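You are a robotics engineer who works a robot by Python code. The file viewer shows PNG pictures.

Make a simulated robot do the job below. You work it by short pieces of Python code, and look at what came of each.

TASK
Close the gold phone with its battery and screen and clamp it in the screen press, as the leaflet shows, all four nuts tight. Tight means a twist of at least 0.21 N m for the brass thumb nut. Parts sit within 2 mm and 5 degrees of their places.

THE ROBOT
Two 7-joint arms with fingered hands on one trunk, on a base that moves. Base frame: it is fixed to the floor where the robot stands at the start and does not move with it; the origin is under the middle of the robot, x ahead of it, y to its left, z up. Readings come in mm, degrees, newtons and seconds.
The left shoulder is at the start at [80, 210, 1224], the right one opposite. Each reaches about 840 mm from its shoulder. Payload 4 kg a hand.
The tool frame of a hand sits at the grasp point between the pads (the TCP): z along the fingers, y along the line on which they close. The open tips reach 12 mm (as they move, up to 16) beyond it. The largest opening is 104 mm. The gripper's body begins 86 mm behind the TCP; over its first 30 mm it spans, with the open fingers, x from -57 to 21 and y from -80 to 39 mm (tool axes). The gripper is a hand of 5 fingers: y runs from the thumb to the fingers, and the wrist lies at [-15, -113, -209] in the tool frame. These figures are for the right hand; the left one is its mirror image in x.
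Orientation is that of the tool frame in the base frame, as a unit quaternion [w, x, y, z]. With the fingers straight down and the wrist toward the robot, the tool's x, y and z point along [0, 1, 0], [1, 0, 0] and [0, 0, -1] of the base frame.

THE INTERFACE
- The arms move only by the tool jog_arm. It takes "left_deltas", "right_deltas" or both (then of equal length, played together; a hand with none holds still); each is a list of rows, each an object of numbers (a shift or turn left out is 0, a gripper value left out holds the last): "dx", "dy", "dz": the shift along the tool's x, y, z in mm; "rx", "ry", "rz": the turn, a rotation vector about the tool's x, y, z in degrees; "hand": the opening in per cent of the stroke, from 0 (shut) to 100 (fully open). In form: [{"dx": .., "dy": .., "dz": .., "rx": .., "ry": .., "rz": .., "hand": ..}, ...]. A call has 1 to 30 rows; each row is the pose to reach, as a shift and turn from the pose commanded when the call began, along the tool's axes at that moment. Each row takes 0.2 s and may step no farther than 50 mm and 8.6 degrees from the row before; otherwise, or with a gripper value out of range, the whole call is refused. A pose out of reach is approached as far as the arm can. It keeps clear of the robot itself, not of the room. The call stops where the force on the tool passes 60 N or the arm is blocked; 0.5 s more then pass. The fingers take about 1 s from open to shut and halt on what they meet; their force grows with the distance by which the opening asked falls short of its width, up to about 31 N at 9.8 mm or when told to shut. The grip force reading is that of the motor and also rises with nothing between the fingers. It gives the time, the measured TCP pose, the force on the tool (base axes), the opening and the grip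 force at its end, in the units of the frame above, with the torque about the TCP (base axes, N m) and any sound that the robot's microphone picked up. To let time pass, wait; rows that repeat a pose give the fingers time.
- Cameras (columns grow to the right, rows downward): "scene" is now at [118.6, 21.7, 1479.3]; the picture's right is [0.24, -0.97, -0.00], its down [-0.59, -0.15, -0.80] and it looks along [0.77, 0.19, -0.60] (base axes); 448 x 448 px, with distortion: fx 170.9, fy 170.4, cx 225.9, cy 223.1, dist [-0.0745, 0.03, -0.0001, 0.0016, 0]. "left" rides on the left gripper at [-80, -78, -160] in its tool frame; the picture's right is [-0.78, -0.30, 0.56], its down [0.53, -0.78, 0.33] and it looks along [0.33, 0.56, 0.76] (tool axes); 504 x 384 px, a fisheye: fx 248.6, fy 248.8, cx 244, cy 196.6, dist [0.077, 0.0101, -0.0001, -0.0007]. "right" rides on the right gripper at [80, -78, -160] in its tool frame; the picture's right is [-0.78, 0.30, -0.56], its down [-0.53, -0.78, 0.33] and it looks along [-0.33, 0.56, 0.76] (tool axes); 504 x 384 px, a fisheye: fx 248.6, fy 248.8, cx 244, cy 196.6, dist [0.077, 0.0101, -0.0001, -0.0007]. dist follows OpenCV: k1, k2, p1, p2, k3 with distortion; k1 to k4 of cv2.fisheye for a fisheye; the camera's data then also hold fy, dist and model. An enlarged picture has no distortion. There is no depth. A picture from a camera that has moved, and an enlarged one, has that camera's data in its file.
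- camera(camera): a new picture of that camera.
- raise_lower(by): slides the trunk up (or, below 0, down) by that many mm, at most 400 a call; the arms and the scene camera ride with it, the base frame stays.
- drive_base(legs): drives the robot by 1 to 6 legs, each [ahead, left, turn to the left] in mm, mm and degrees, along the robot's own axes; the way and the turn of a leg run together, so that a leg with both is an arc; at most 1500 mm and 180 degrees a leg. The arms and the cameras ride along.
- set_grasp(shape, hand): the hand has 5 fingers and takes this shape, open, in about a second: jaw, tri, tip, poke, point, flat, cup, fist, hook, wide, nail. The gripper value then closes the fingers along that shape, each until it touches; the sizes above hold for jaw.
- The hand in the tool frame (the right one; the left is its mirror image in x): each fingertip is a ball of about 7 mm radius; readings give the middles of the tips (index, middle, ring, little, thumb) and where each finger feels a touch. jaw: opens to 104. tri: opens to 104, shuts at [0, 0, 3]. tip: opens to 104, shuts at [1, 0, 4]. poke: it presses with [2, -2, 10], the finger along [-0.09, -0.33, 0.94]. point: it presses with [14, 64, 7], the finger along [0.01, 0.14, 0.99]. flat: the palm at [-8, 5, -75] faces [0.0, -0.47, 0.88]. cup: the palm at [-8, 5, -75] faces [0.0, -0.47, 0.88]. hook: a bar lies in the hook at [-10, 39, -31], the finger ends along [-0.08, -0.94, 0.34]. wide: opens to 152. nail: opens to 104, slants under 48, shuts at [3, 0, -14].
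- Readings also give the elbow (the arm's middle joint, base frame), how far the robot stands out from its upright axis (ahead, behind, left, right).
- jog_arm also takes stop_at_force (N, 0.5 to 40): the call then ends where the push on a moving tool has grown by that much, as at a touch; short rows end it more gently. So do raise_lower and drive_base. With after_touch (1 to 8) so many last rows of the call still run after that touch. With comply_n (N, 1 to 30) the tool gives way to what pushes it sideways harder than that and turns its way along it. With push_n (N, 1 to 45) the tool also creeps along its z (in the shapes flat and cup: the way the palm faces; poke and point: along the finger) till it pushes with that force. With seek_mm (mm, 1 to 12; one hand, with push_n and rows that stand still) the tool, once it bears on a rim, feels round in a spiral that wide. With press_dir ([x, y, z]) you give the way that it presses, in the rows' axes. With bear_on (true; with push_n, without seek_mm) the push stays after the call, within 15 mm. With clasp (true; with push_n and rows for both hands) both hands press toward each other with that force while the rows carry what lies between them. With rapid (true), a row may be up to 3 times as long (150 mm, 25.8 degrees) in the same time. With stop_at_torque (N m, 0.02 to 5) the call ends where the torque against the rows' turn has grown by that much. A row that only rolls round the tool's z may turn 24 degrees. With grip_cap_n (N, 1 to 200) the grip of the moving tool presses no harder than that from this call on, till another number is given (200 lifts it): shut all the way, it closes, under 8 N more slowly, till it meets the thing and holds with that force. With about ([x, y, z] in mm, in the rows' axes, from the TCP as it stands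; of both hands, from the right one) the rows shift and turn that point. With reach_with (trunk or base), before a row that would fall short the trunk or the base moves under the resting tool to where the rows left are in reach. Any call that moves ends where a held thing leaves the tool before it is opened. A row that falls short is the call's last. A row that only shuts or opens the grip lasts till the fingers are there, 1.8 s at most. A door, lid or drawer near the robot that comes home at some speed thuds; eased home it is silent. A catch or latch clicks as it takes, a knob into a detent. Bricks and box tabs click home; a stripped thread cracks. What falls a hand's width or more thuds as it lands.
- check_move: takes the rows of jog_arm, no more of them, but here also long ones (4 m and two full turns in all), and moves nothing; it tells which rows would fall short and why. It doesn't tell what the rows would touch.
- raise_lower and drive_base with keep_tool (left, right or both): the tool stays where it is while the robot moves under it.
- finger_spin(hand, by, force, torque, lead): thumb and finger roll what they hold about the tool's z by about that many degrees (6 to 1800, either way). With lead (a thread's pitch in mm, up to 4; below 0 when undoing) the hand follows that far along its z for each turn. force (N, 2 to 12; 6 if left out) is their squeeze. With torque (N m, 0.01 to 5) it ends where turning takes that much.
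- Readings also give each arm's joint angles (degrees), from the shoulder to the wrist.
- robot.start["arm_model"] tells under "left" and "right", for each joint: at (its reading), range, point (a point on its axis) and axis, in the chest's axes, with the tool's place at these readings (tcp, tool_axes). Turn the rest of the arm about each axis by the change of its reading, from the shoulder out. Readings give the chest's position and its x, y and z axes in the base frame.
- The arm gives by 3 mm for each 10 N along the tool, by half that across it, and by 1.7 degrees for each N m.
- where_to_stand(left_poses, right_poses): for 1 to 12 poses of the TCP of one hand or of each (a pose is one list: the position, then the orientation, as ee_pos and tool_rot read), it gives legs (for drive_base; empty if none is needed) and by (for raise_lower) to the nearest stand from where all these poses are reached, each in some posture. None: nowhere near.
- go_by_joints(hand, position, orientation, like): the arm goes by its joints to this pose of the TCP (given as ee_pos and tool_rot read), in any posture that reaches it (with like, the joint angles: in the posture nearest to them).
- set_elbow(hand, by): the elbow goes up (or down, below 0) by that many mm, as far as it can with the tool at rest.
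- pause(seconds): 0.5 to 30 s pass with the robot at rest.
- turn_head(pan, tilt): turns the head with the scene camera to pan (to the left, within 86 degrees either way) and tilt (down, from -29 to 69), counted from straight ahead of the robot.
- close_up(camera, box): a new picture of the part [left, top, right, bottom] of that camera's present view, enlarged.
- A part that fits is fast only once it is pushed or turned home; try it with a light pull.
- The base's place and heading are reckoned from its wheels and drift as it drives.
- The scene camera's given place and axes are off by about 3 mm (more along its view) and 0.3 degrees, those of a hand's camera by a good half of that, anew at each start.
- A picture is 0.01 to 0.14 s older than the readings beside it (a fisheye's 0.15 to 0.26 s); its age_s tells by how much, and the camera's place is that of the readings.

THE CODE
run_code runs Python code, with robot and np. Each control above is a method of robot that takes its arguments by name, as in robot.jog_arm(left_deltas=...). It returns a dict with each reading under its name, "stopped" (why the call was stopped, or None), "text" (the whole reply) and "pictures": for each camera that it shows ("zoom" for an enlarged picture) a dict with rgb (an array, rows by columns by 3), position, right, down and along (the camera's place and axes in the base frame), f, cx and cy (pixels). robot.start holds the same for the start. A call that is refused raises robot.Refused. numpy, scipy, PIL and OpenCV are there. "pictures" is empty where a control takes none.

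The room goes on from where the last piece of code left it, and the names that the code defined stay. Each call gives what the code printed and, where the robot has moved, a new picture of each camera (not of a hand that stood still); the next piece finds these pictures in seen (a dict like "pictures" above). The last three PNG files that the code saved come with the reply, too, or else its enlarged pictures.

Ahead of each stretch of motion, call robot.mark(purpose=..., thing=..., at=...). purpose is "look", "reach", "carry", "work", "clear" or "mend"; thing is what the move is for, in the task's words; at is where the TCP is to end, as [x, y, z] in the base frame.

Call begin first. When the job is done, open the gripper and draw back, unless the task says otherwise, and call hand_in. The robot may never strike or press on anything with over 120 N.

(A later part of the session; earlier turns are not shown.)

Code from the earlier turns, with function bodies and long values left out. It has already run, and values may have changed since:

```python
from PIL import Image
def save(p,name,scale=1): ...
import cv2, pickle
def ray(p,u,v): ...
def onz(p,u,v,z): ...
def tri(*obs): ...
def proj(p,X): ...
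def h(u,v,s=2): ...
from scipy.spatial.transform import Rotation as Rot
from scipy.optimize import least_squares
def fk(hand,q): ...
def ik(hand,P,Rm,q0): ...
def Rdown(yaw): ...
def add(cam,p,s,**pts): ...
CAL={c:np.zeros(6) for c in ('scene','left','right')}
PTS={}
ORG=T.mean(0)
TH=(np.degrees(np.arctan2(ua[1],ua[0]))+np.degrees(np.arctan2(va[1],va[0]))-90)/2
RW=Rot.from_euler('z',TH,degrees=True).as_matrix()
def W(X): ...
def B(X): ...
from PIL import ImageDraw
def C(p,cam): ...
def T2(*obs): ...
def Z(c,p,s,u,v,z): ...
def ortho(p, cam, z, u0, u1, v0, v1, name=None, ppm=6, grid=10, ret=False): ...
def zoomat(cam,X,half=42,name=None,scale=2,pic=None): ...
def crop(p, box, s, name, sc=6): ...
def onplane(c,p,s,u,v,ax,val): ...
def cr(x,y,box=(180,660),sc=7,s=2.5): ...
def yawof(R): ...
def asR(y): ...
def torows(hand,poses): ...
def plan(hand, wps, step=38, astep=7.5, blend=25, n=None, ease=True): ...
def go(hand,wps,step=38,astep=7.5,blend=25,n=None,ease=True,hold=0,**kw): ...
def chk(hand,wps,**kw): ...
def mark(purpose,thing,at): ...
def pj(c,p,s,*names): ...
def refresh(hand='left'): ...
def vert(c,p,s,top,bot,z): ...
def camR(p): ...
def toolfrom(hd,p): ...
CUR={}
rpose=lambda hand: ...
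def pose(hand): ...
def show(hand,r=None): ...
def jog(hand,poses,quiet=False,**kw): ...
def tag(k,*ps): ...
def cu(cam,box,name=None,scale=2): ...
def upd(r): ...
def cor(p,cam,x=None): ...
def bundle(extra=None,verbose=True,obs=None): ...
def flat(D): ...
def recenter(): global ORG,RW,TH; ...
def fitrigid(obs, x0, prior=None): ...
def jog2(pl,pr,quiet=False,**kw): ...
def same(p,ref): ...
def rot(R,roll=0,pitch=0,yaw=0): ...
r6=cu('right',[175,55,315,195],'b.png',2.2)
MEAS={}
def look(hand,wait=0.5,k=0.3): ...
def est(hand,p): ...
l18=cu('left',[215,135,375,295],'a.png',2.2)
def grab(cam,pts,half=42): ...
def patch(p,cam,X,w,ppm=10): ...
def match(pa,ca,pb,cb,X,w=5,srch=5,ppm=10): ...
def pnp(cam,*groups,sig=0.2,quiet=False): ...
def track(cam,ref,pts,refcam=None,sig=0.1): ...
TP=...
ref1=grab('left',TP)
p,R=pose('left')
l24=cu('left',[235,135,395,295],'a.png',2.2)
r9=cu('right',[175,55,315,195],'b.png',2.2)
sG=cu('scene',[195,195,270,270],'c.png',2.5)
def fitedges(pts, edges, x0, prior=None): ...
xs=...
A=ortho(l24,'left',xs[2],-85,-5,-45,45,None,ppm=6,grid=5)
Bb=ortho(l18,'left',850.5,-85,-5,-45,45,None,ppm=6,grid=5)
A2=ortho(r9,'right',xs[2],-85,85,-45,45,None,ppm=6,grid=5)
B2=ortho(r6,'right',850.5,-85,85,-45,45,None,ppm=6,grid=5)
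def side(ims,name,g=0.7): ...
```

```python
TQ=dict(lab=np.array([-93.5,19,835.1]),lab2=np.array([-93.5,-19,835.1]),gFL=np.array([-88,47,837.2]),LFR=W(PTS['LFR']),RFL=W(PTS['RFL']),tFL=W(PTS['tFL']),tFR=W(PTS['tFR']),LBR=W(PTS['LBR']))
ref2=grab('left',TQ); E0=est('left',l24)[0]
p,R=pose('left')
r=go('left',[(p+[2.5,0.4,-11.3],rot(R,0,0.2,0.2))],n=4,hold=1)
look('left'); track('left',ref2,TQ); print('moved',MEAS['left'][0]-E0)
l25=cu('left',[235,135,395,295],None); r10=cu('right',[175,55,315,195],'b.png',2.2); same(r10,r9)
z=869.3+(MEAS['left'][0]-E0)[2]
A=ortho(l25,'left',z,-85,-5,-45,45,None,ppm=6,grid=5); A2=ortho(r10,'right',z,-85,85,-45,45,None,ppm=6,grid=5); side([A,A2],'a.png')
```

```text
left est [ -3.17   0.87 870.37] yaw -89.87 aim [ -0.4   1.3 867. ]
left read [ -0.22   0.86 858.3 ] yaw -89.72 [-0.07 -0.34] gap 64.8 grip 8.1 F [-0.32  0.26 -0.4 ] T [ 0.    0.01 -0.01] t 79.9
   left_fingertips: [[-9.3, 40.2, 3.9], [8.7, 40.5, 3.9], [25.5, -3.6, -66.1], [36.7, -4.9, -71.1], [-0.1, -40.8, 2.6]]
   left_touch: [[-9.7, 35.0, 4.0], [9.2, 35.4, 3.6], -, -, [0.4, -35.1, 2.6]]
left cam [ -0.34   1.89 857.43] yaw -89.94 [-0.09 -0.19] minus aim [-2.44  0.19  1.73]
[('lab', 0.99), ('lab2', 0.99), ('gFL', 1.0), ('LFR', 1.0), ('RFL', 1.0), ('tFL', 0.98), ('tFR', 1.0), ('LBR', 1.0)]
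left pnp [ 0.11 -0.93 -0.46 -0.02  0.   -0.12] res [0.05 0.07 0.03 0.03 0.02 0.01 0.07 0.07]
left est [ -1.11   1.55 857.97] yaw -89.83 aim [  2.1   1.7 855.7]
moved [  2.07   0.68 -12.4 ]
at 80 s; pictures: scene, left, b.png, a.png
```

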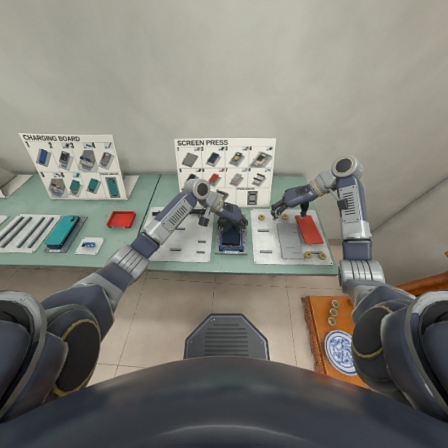

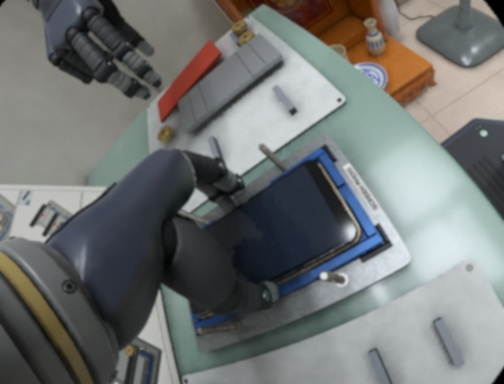

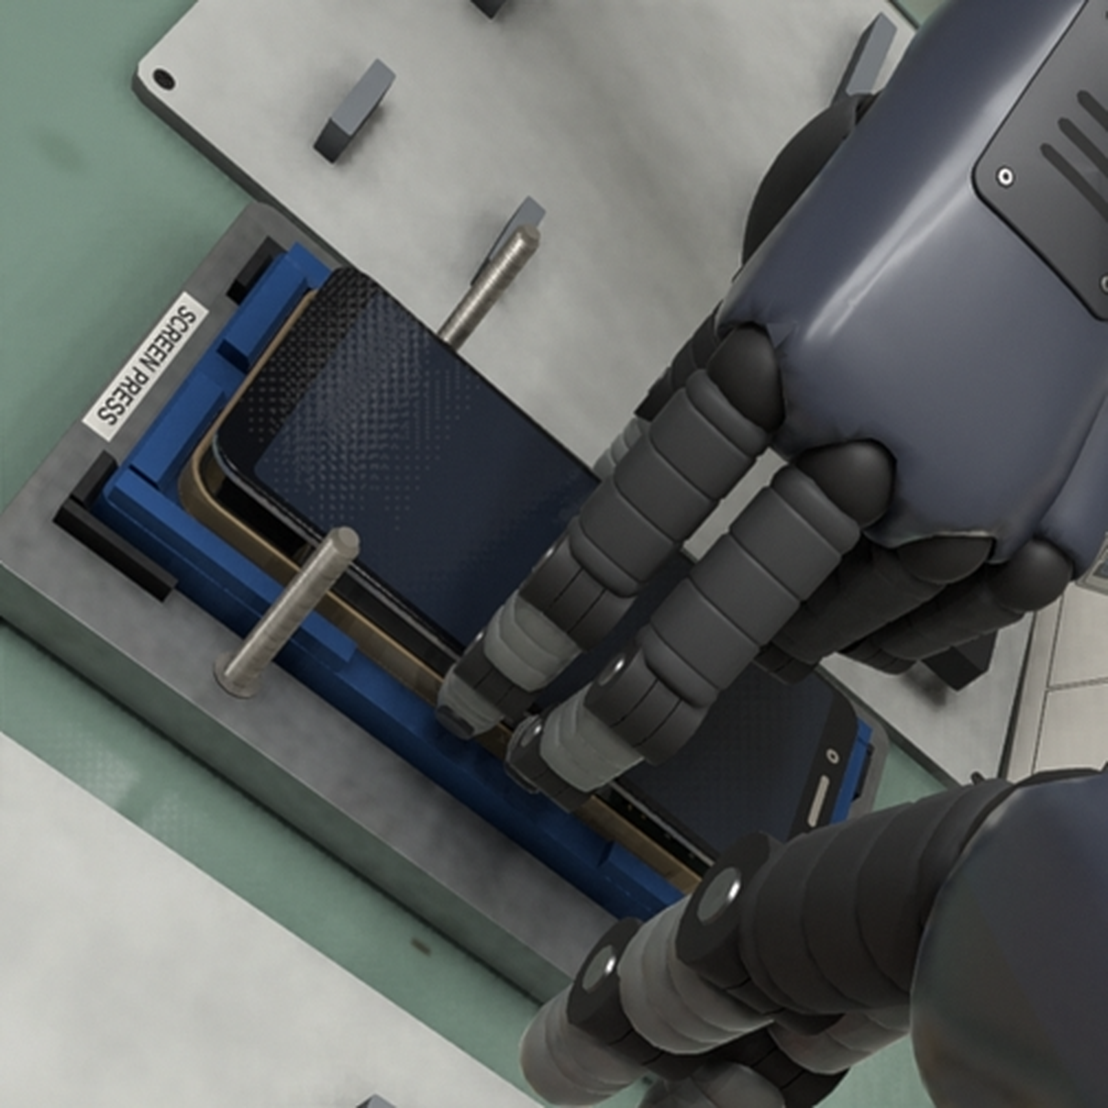

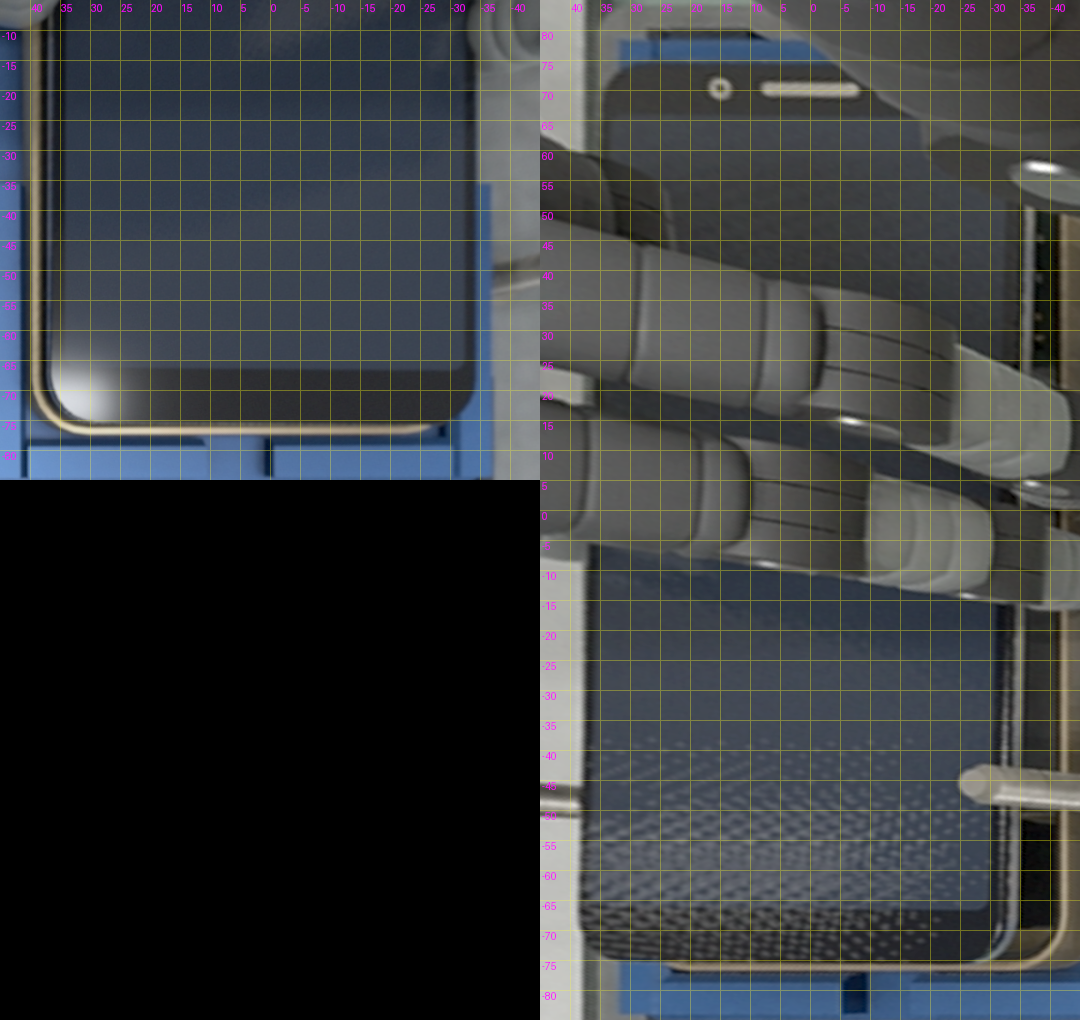

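```python
p,R=pose('left'); R=rot(R,0,0,0.3)
mark('clear','screen',p+[0,0,25])
r=jog('left',[(p,R,None),(p,R,None)],quiet=True)
r=jog('left',[(p,R,78),(p,R,78),(p+[0,0,6],R,78),(p+[0,0,18],R,78),(p+[0,0,25],R,78),(p+[0,0,25],R,78)])
look('left'); track('left',ref2,TQ)
l25=cu('left',[235,135,395,295],'c.png',2.2); r10=cu('right',[175,55,315,195],'b.png',2.2); same(r10,r9)
A=ortho(l25,'left',851,-85,-5,-45,45,None,ppm=6,grid=5); A2=ortho(r10,'right',851,-85,85,-45,45,None,ppm=6,grid=5); side([A,A2],'a.png')
```

```text
left read [  0.79   1.4  882.4 ] yaw -89.39 [-0.27 -0.18] gap 80.5 grip 0.1 F [-0.35  0.93 -0.9 ] T [ 0.   -0.02  0.  ] t 82.7
   left_fingertips: [[-8.9, 48.0, 4.6], [8.1, 46.3, 3.8], [24.5, -6.9, -56.2], [35.7, -7.6, -62.3], [0.3, -48.8, 3.1]]
left cam [  1.32   2.36 881.81] yaw -89.35 [-0.14 -0.16] minus aim [-0.78  0.66  1.11]
[('lab', 0.99), ('lab2', 1.0), ('gFL', 1.0), ('LFR', 1.0), ('RFL', 1.0), ('tFL', 0.98), ('tFR', 1.0), ('LBR', 1.0)]
left pnp [ 0.53 -1.3   0.01 -0.02 -0.04 -0.1 ] res [0.01 0.04 0.01 0.04 0.03 0.06 0.13 0.07]
left est [  0.3    1.51 881.97] yaw -89.25 aim [  2.1   1.7 880.7]
at 83 s; pictures: scene, left, c.png, b.png, a.png
```

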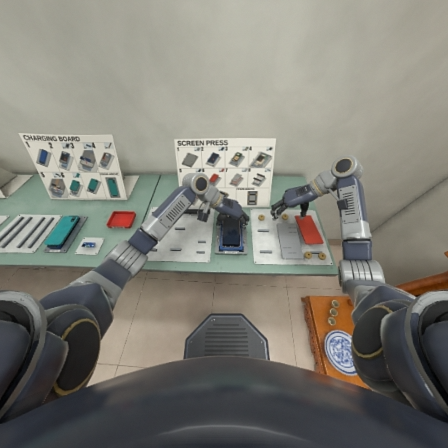

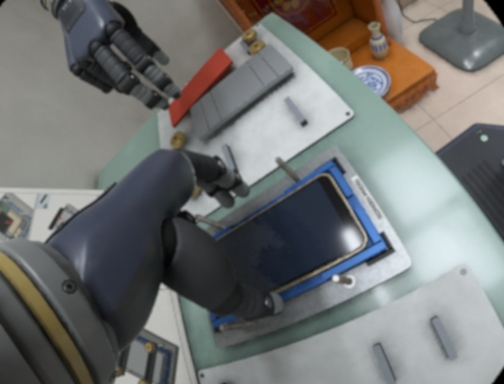

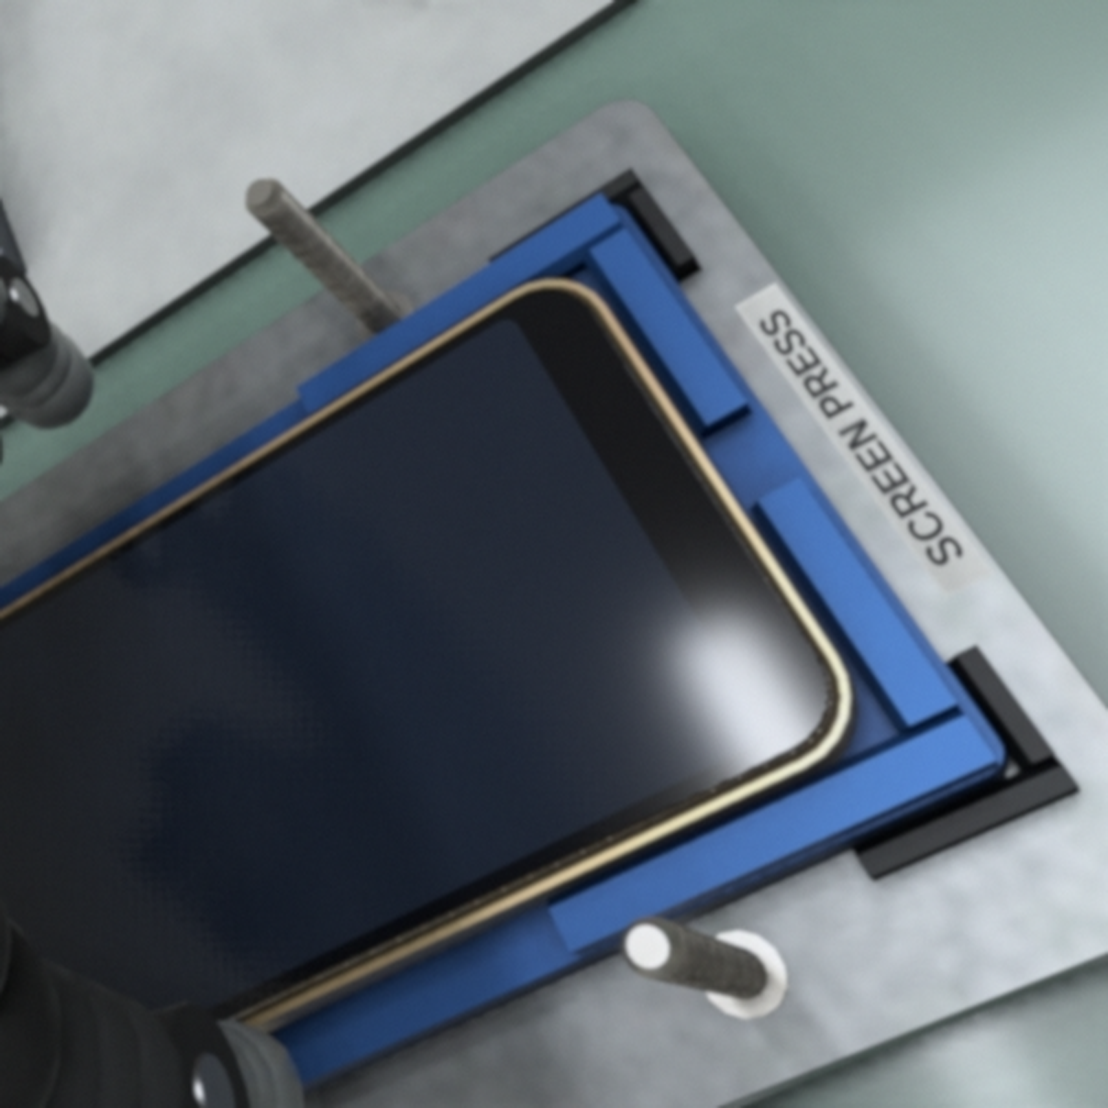

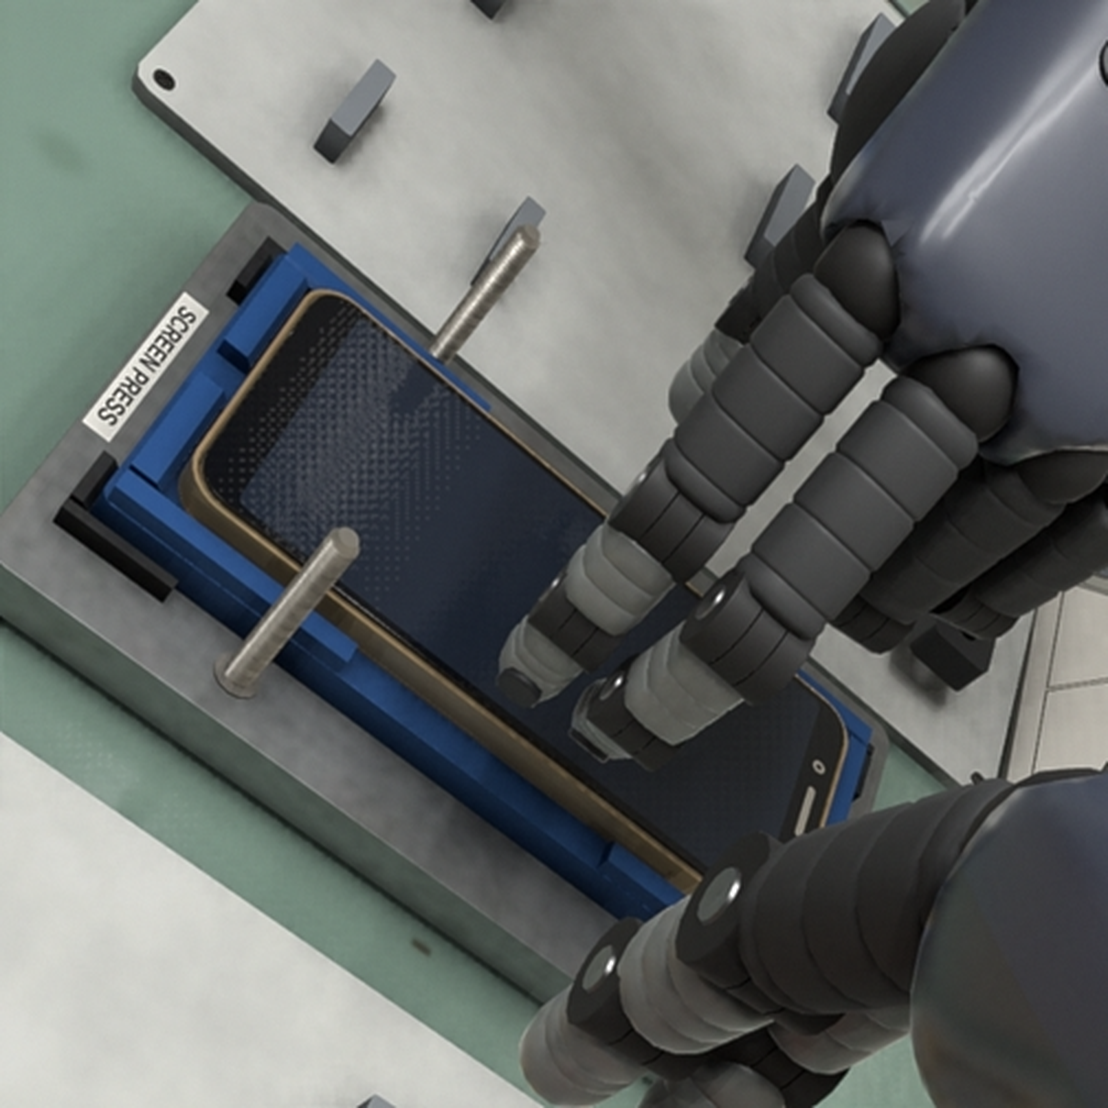

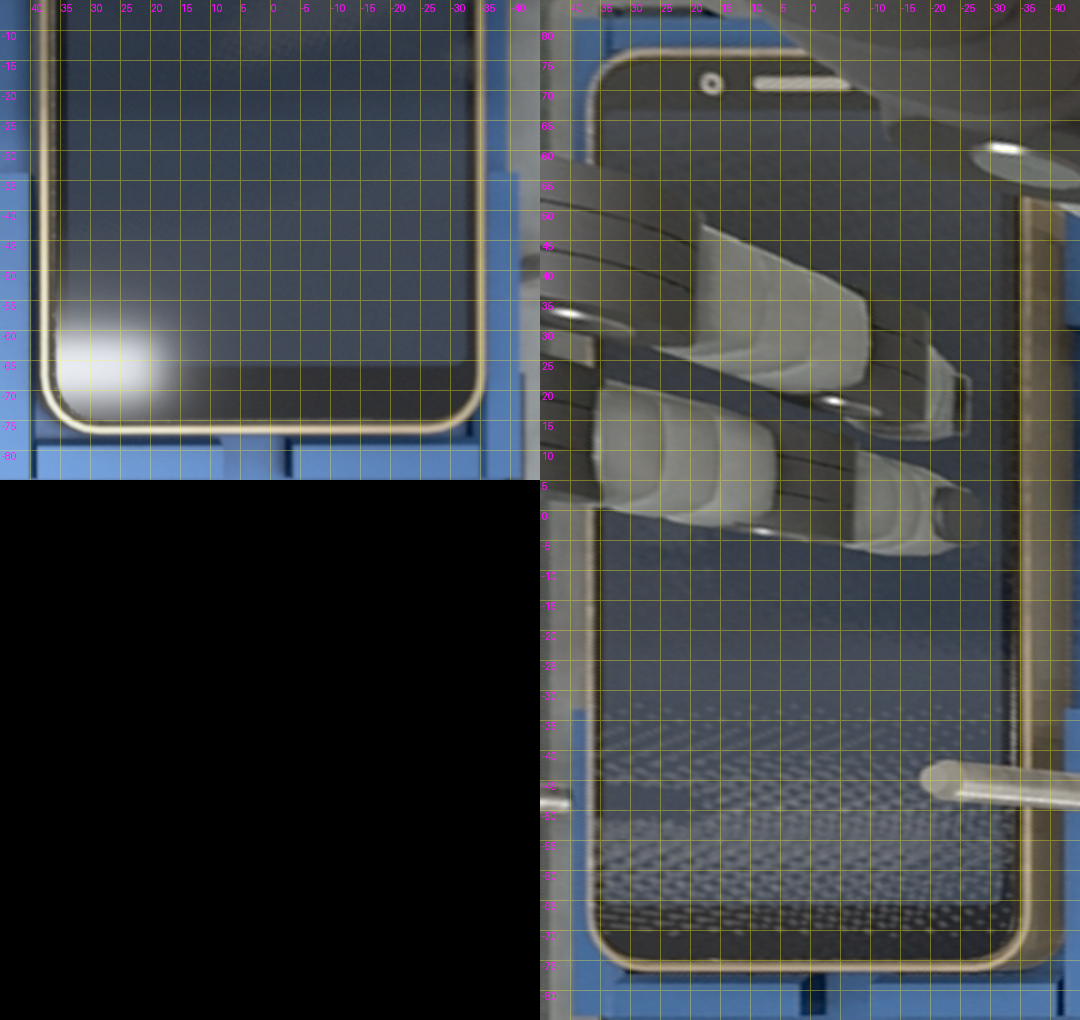

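```python
sH=cu('scene',[265,200,340,275],'a.png',2.2)
r11=cu('right',[50,230,260,384],'b.png',2)
l26=cu('left',[150,20,290,160],'c.png',2)
```

```text
at 83 s; pictures: a.png, b.png, c.png
```

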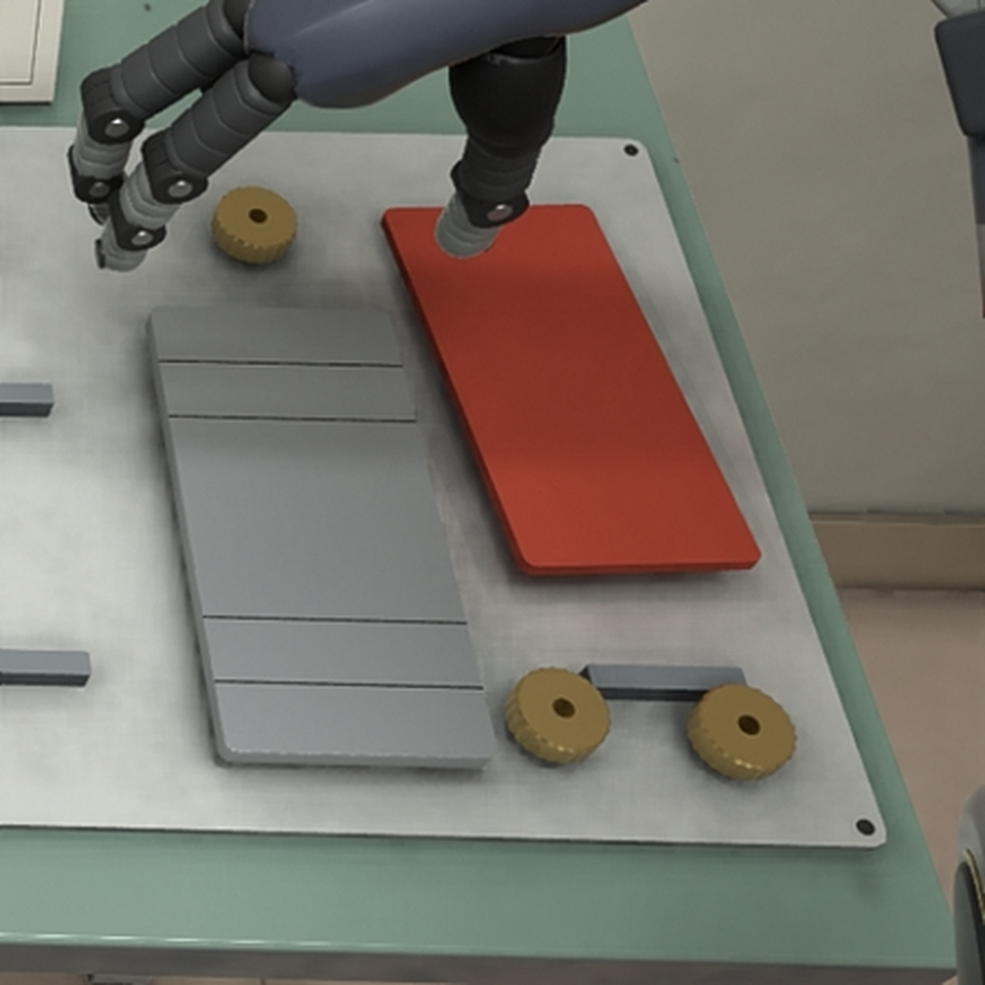

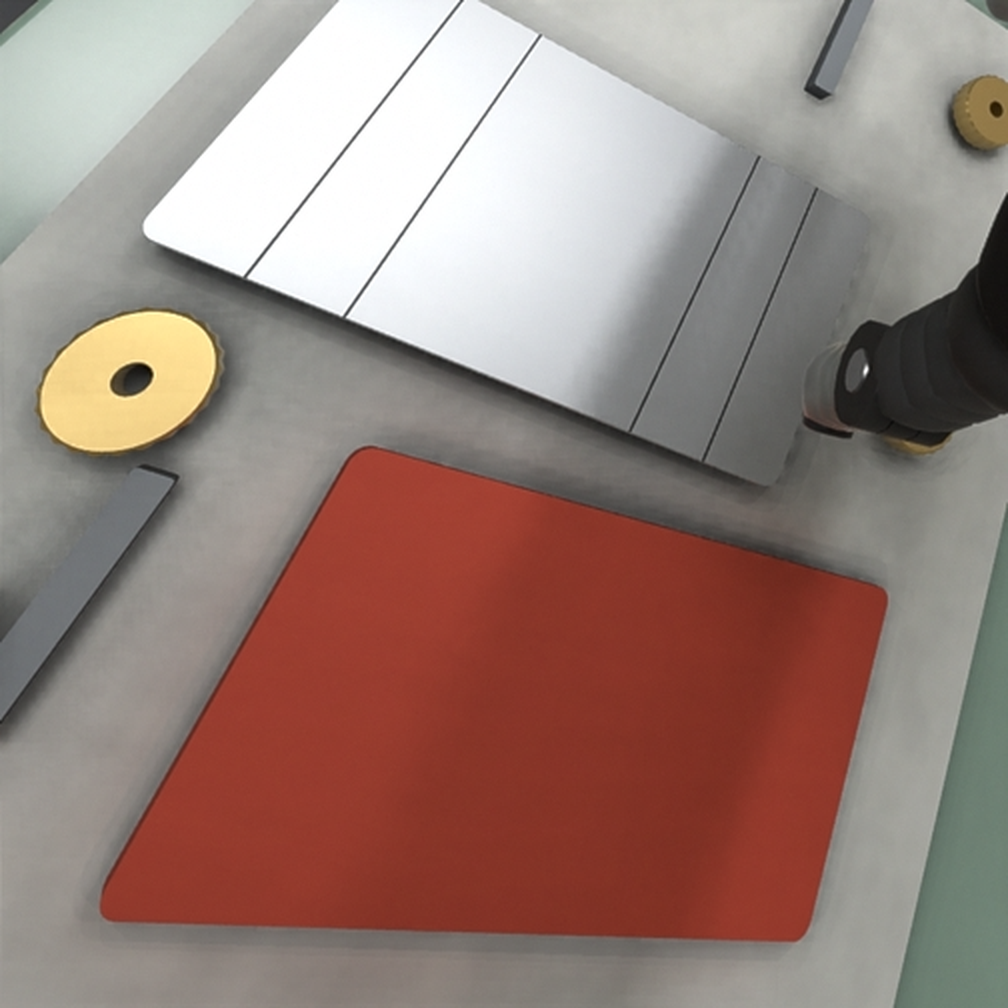

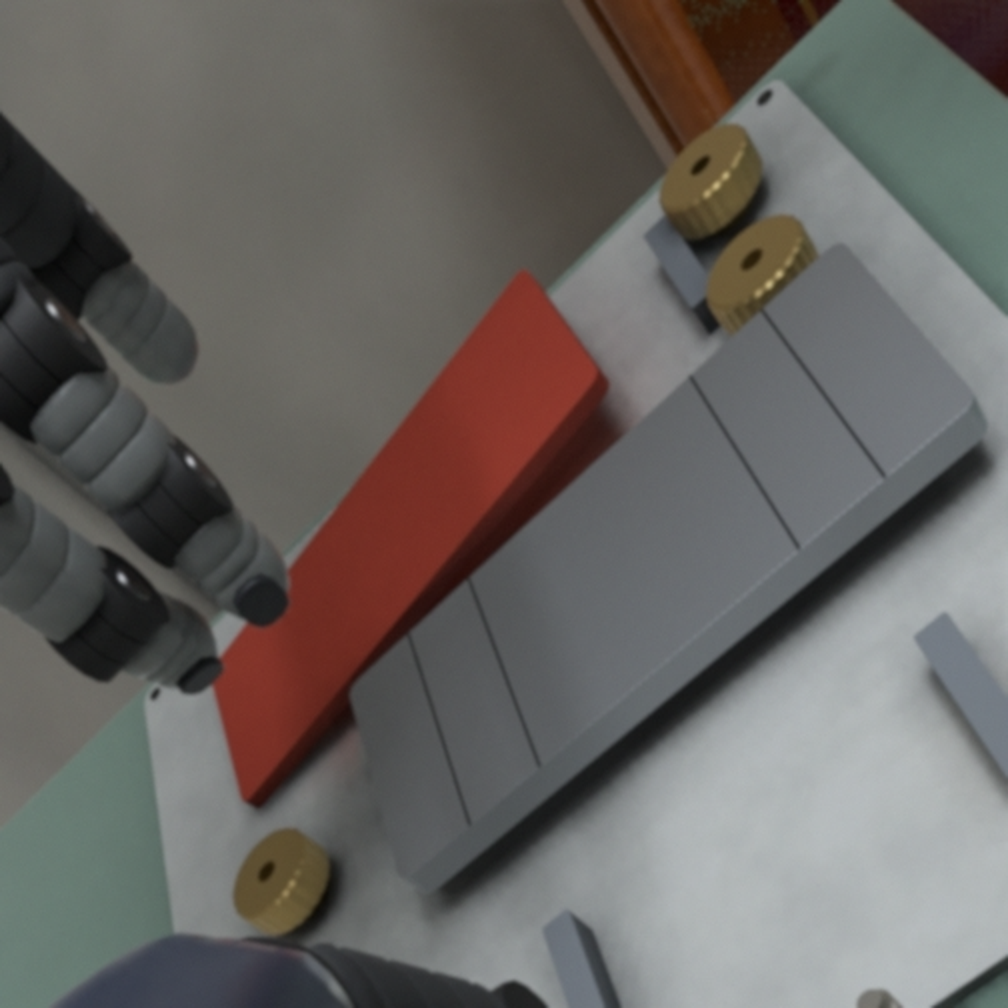

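```python
same(r11,r9)
add('right',r11,2,n3=(131,379),n1=(996,109),pl2=(541,35),pl3=(760,156),pl4=(818,188),pr1=(244,277),pr2=(344,317),pr3=(629,431),pr4=(703,462))
add('right',r9,2.2,LFR=(163,79),tFL=(526,235),tFR=(346,542),lab1=(107,440),lab2=(81,420),lab3=(208,309),lab4=(184,290),sp1=(421,946))
add('scene',sH,2.2,RBR=(630,149),RFR=(865,827),n2=(257,215),n3=(563,707),n4=(749,724),pl1=(215,680),pl2=(202,616),pl3=(168,415),pl4=(158,359),pr1=(483,688),pr2=(467,623),pr3=(415,421),pr4=(402,366))
add('left',l26,2,RFR=(765,97),RBR=(154,694),n4=(701,165),n3=(751,259),n2=(266,871),pl1=(886,476),pl2=(799,549),pl3=(540,766),pl4=(470,825),pr1=(762,312),pr2=(692,378),pr3=(469,579),pr4=(410,635))
add('left',l25,2.2,tFL=(647,945),tFR=(263,196),lab1=(734,307),lab2=(773,282),gFL=(1079,789))
O0,T0=ORG.copy(),TH
bundle(extra=flat,verbose=False); print(CAL)
for n in ('tBL','tBR','tFL','tFR','RFR','RBR','n1','n2','n3','n4','pl1','pl2','pl3','pl4','pr1','pr2','pr3','pr4'): print(n,W(PTS[n]),end='; ')
print()
def fitbox(edges,x0,prior=None):
    # edges: (cam,pic,scale,[(u,v)..],axis,sign); x=(u,v,z,roll,pitch,yaw,half length,half width)
    it=[]
    for c,p,s,uvs,ax,sg in edges:
        for uv in uvs:
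            o,d=ray(cor(p,c),*h(*uv,s)); it.append((W(o),d@RW,ax,sg))
    def e(x):
        R=Rot.from_euler('xyz',x[3:6],degrees=True).as_matrix(); out=[]
        for o,d,ax,sg in it:
            n=np.cross(R[:,1-ax],d); out.append((R[:,ax]*sg*x[6+ax]+x[:3]-o)@n/np.linalg.norm(n))
        return np.array(out)
    x0=np.array(x0,float); pr=np.array(prior if prior is not None else [50,50,50,10,10,20,10,10.])
    s=least_squares(lambda x:np.r_[e(x)/0.3,(x-x0)/pr],x0); print('box',s.x,'res',e(s.x)); return s.x
xr=fitbox([('right',r11,2,[(450,464),(650,522),(850,579)],1,1),('right',r11,2,[(877,640),(846,770),(816,895)],0,1),('right',r11,2,[(200,922),(500,931),(750,939)],1,-1),('right',r11,2,[(324,510),(217,700),(130,853)],0,-1),
('scene',sH,2.2,[(420,208),(560,205)],0,1),('scene',sH,2.2,[(622,265),(720,470)],1,-1),('scene',sH,2.2,[(560,566),(720,562)],0,-1),
('left',l26,2,[(480,324),(400,428),(310,547)],1,-1),('left',l26,2,[(550,300),(585,350)],0,-1),('left',l26,2,[(225,720),(242,780)],0,1)],[25,-335,836,0,0,0,75,35])
print('pad side',vert('left',l26,2,(249,798),(257,807),830),vert('left',l26,2,(600,376),(607,388),840))
```

```text
{'scene': array([ 2.06, -1.21,  3.15,  0.01,  0.02,  0.3 ]), 'left': array([-0.89, -0.46,  1.56,  0.08,  0.09, -0.16]), 'right': array([-0.77,  0.44,  2.77, -0.15, -0.  ,  0.04])}
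tBL [ 48.2   52.6  879.37]; tBR [ 48.18 -53.42 879.2 ]; tFL [-48.06  52.67 879.51]; tFR [-47.97 -53.39 879.25]; RFR [-129.12 -393.01  825.56]; RBR [ 134.29 -393.15  825.51]; n1 [  81.43 -135.1   840.18]; n2 [  88.46 -243.02  840.21]; n3 [ -99.08 -303.91  840.3 ]; n4 [-103.3  -358.84  840.21]; pl1 [ -93.9  -197.99  842.45]; pl2 [ -71.72 -198.04  842.32]; pl3 [   2.24 -198.27  842.24]; pl4 [  24.33 -198.14  842.05]; pr1 [ -93.99 -279.96  841.67]; pr2 [ -72.03 -280.09  841.27]; pr3 [   2.13 -280.    841.9 ]; pr4 [  24.36 -280.37  841.33]; 
box [  25.76 -334.86  836.78   -0.77    6.52    2.74   78.23   38.24] res [-0.1   0.06  0.03  0.23  0.17  0.07 -0.06 -0.29 -0.47  0.08  0.37  0.43  0.46  0.13  0.97  0.2   0.09 -0.05 -0.01 -0.04 -0.41 -0.47 -0.45 -0.44
 -0.65]
pad side (array([  98.1 , -294.09,  830.  ]), array([  98.8 , -293.76,  826.36])) (array([ -52.69, -313.96,  840.  ]), array([ -52.28, -313.93,  836.33]))
at 83 s; pictures: none, as the robot has not moved
```

```python
recenter(); CUR['left']=(np.array([0.2,1.9,882.0]),Rdown(-89.3)); est('right',r9); CUR['right']=MEAS['right']
l27=cu('left',[160,55,244,139],None); same(l27,l26)
def vortho(p,cam,P0_,dirv,s0,s1,z0,z1,ppm=7):
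    q=cor(p,cam); ss=s0+(np.arange(int((s1-s0)*ppm))+.5)/ppm; zs=z1-(np.arange(int((z1-z0)*ppm))+.5)/ppm
    S,Zz=np.meshgrid(ss,zs); X=np.array(P0_)[None]+S.ravel()[:,None]*np.array(dirv)[None]; X[:,2]=Zz.ravel()
    px=proj(q,B(X)).reshape(len(zs),len(ss),2).astype(np.float32)
    I=Image.fromarray(cv2.remap(p['rgb'],px[...,0],px[...,1],cv2.INTER_CUBIC)).convert('RGBA'); ov=Image.new('RGBA',I.size,(0,0,0,0)); d=ImageDraw.Draw(ov)
    for z in np.arange(np.ceil(z0/5)*5,z1,5): y=(z1-z)*ppm; d.line([(0,y),(I.width,y)],fill=(255,255,0,90)); d.text((2,y),str(int(z)),fill=(0,255,255,255))
    for s in np.arange(np.ceil(s0/10)*10,s1,10): x=(s-s0)*ppm; d.line([(x,0),(x,I.height)],fill=(255,255,0,60)); d.text((x+1,2),str(int(s)),fill=(0,255,255,255))
    return Image.alpha_composite(I,ov).convert('RGB')
xr=fitbox([('right',r11,2,[(450,464),(650,522),(850,579)],1,1),('right',r11,2,[(877,640),(846,770),(816,895)],0,1),('right',r11,2,[(200,922),(500,931),(750,939)],1,-1),('right',r11,2,[(324,510),(217,700),(130,853)],0,-1),
('scene',sH,2.2,[(420,208),(560,205)],0,1),('scene',sH,2.2,[(622,265),(720,470)],1,-1),('scene',sH,2.2,[(560,566),(720,562)],0,-1),
('left',l26,2,[(480,324),(400,428),(310,547)],1,-1),('left',l26,2,[(550,300),(585,350)],0,-1),('left',l26,2,[(225,720),(242,780)],0,1)],[25,-335,836,0,0,0,75,35],[50,50,50,.2,10,20,10,10])
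Rr=Rot.from_euler('z',xr[5],degrees=True).as_matrix()
A=vortho(l26,'left',xr[:3]+Rr[:,1]*xr[7],Rr[:,0],-82,82,820,855); Bb=vortho(sH,'scene',xr[:3]+Rr[:,1]*xr[7],Rr[:,0],-82,82,820,855)
I=Image.new('RGB',(A.width,A.height*2)); I.paste(A,(0,0)); I.paste(Bb,(0,A.height)); Image.fromarray(np.uint8(255*(np.array(I)/255.)**0.6)).save('a.png')
print('rest',Z('scene',sH,2.2,590,665,833.5),Z('scene',sH,2.2,741,668,833.5),Z('scene',sH,2.2,594,683,833.5),'phone rest',Z('scene',sH,2.2,50,385,833.5))
```

```text
right est [   9.72 -212.05  938.25] yaw 89.95 aim [  12.5  -210.74  937.4 ]
box [  25.44 -334.47  837.2    -0.15    6.37    2.86   77.99   38.26] res [-0.22  0.05  0.16  0.13  0.22  0.25 -0.14 -0.31 -0.41  0.11  0.38  0.44  0.3   0.26  0.98  0.19 -0.07 -0.01  0.08  0.   -0.44 -0.46 -0.41 -0.4
 -0.8 ]
rest [ -81.52 -318.95  833.5 ] [ -81.36 -365.81  833.5 ] [ -87.65 -318.6   833.5 ] phone rest [  18.74 -162.35  833.5 ]
at 83 s; pictures: a.png
```

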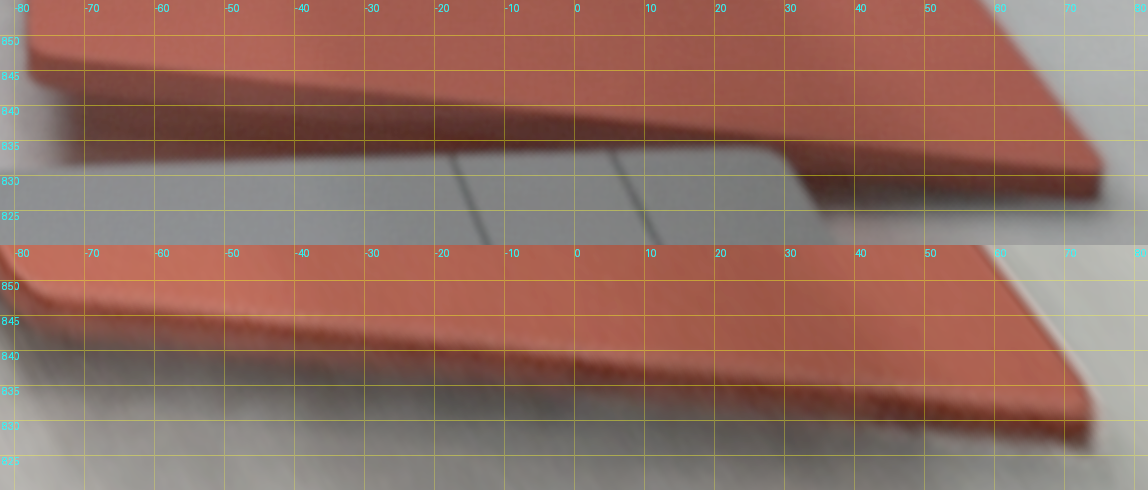

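```python
PAD0=np.array([25.44,-334.47,0]); Rr=Rot.from_euler('z',2.86,degrees=True).as_matrix()
def pd(s,w,z): return PAD0+Rr@np.array([s,w,0])+[0,0,z]
mark('reach','red pad',pd(-9,-13,840.8))
r=jog2(plan('left',[([1,5,915],-90),([5,120,935],-90),([10,210,935],-90)]),(lambda l:l+[l[-1]])(plan('right',[(pd(-9,-3.1,915),92.86,79),(pd(-9,-3.1,857),92.86,79)],step=26)))
look('right'); look('left',0)
r12=cu('right',[20,130,260,370],'a.png',2.2)
l28=cu('left',[140,20,280,160],'b.png',2)
```

```text
left read [  9.8  211.27 935.  ] yaw -89.97 [-0.27 -0.18] gap 80.5 grip 0.0 F [-0.94  0.1  -1.1 ] T [-0.01 -0.01  0.01] t 85.1
right read [  17.12 -336.05  859.  ] yaw 92.62 [-0.07  0.25] gap 83.4 grip 0.1 F [ 0.63 -0.06 -1.1 ] T [0.01 0.01 0.01] t 85.1
   right_fingertips: [[8.9, 47.4, 4.0], [-8.8, 48.1, 4.0], [-24.7, -7.2, -55.4], [-37.0, -7.6, -61.6], [-0.1, -48.4, 3.4]]
right cam [  15.72 -337.31  857.15] yaw 92.63 [-0.    0.11] minus aim [-0.89  0.71  0.15]
left cam [ 10.98 212.12 934.4 ] yaw -89.84 [-0.24 -0.25] minus aim [ 0.98  2.12 -0.6 ]
at 85 s; pictures: scene, right, left, a.png, b.png
```

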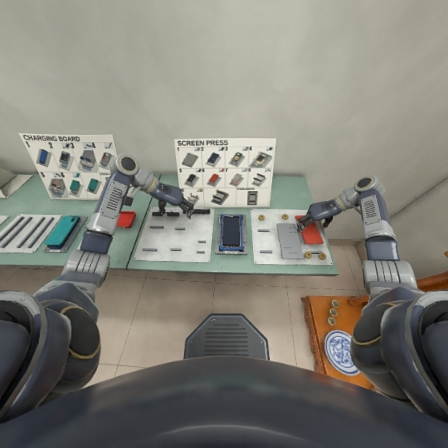

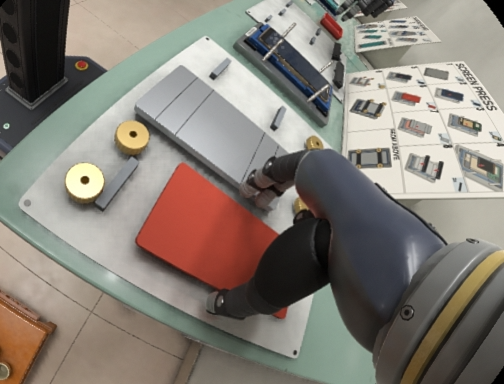

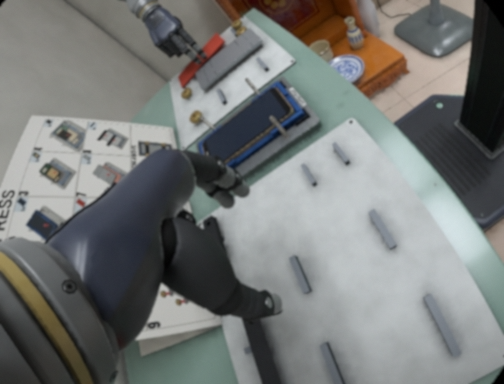

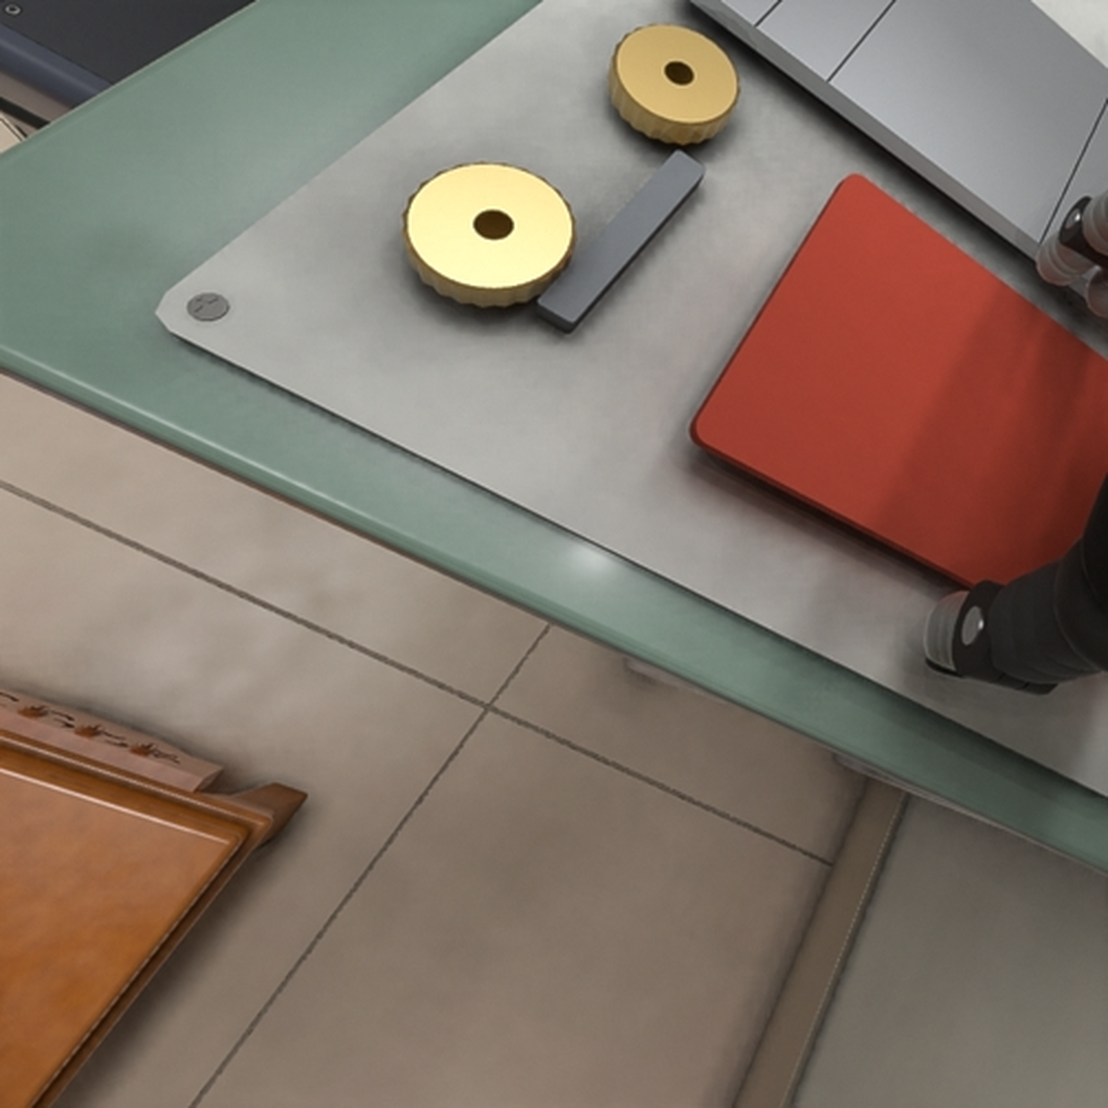

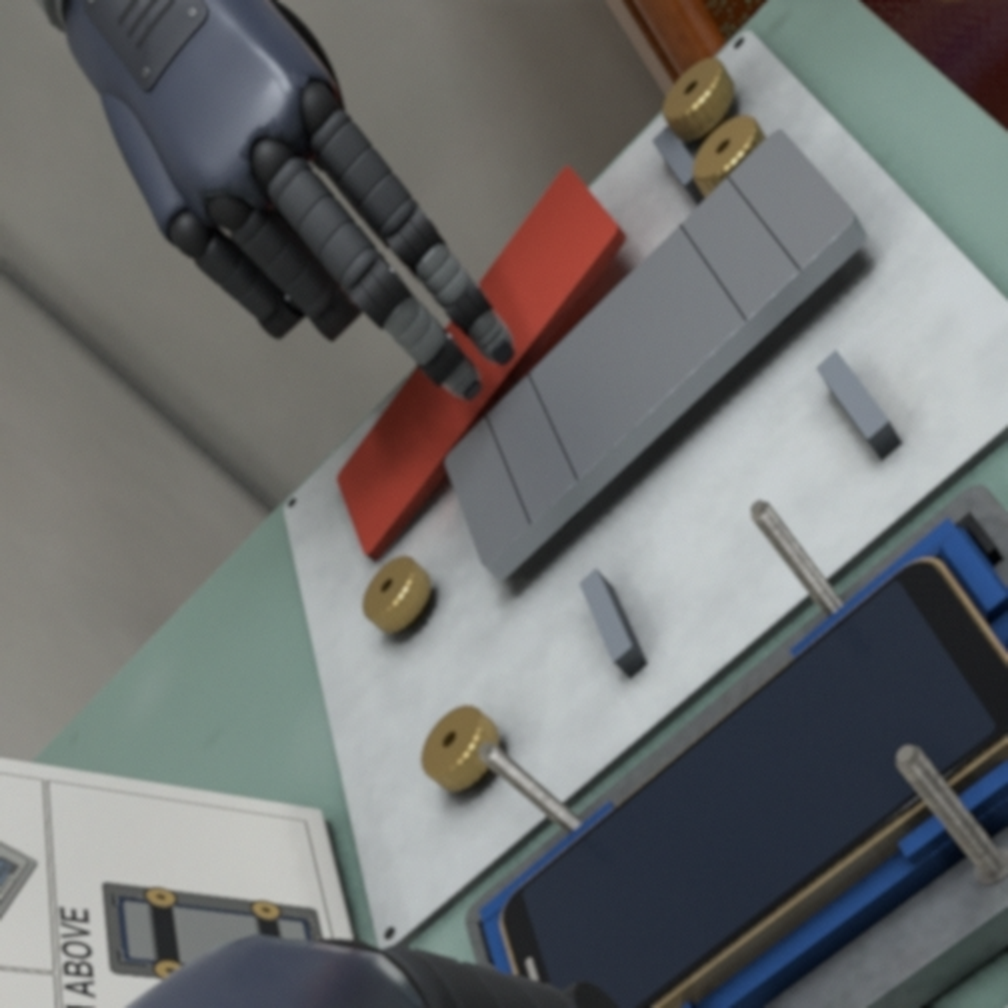

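```python
def blob(p,cam,X,w=6,ppm=10,dark=True,rad=2.6):
    A=patch(p,cam,X,w,ppm); yy,xx=np.mgrid[-40:41,-40:41]; rr=np.hypot(xx,yy)/ppm
    k=np.where(rr<rad,-1.,1.)*(rr<rad*1.45); k=k.astype(np.float32)*(1 if dark else -1); kk=int(rad*1.45*ppm)+1; k=k[40-kk:41+kk,40-kk:41+kk]
    k[k<0]/=-k[k<0].sum(); k[k>0]/=k[k>0].sum(); m=cv2.filter2D(A,-1,k); m[:kk]=m[-kk:]=-1e9; m[:,:kk]=m[:,-kk:]=-1e9
    i,j=np.unravel_index(m.argmax(),m.shape); c=A.shape[0]/2-0.5
    Y=np.array(X)+[-(i-c)/ppm,-(j-c)/ppm,0]; return tuple(proj(cor(p,cam),B(Y))[0]),float(m.max())
def holes(cam,names):
    g=grab(cam,{n:W(PTS[n]) for n in names}); out=[]
    for n,p in g.items():
        uv,q=blob(p,cam,W(PTS[n]),w=8); print(n,round(q),end=' ')
        if q>12: out.append((p,1,{n:uv}))
    return out
pnp('right',(r12,2.2,dict(RFR=(208,307),n3=(679,72),n4=(493,224),pr1=(756,26),pr2=(829,80),pr3=(1041,241))),*holes('right',['RFL','RBR','LFR']))
est('right',r12); CUR['right']=MEAS['right']
TR=dict(RFR=W(PTS['RFR']),RFL=W(PTS['RFL']),RBR=W(PTS['RBR']),n3=W(PTS['n3']),n4=W(PTS['n4']),tFR=W(PTS['tFR']),rest=np.array([-84.5,-365,833.5]))
ref3=grab('right',TR)
R0=Rdown(92.86); R1=Rr@Rot.from_euler('y',6.3,degrees=True).as_matrix()@Rdown(90); Rh=Rr@Rot.from_euler('y',3,degrees=True).as_matrix()@Rdown(90)
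ps=[(pd(-9,-3.1,853),R0,None),(pd(-9,-3.1,848.6),R0,None),(pd(-9,-6,846.3),R0,None),(pd(-9,-10,846.0),R0,None),(pd(-9,-14,845.8),R0,None),(pd(-9,-16.1,845.8),R0,None),(pd(-9,-16.1,845.8),R0,None),(pd(-8.8,-13.6,844),Rh,None),(pd(-8.6,-13.1,841.5),R1,None),(pd(-8.6,-13.1,840.8),R1,None),(pd(-8.6,-13.1,840.8),R1,None)]
r=jog('right',ps)
look('right'); track('right',ref3,TR)
r13=cu('right',[110,130,310,330],'a.png',2.2)
l29=cu('left',[165,20,249,104],'b.png',2)
```

```text
RFL 138 RBR 104 LFR 114 right pnp [ 0.27  0.08 -1.04  0.   -0.01 -0.04] res [0.22 0.24 0.1  0.3  0.98 0.83 0.1  0.42 0.04]
right est [  15.63 -337.88  858.04] yaw 92.67 aim [  16.61 -338.02  857.  ]
right read [  20.36 -347.38  838.1 ] yaw 93.15 [-6.39 -0.56] gap 82.8 grip 0.1 F [-0.04 -0.09 -0.5 ] T [-0.   -0.01 -0.01] t 87.5
   right_fingertips: [[8.9, 47.4, 4.0], [-8.8, 48.1, 4.0], [-24.7, -7.2, -55.4], [-37.0, -7.6, -61.6], [-0.1, -48.4, 3.4]]
right cam [  17.99 -348.19  839.21] yaw 93.13 [-6.35 -0.55] minus aim [ 0.49 -0.21 -1.59]
[('RFR', 0.99), ('RFL', 1.0), ('RBR', 1.0), ('n3', 1.0), ('n4', 1.0), ('tFR', 0.96), ('rest', 0.94)]
right pnp [ 1.23 -0.17 -0.17 -0.08 -0.07 -0.08] res [0.05 0.09 0.04 0.02 0.03 0.05 0.18]
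right est [  18.84 -348.04  839.83] yaw 93.19 aim [  17.5  -347.98  840.8 ]
at 88 s; pictures: scene, right, a.png, b.png
```

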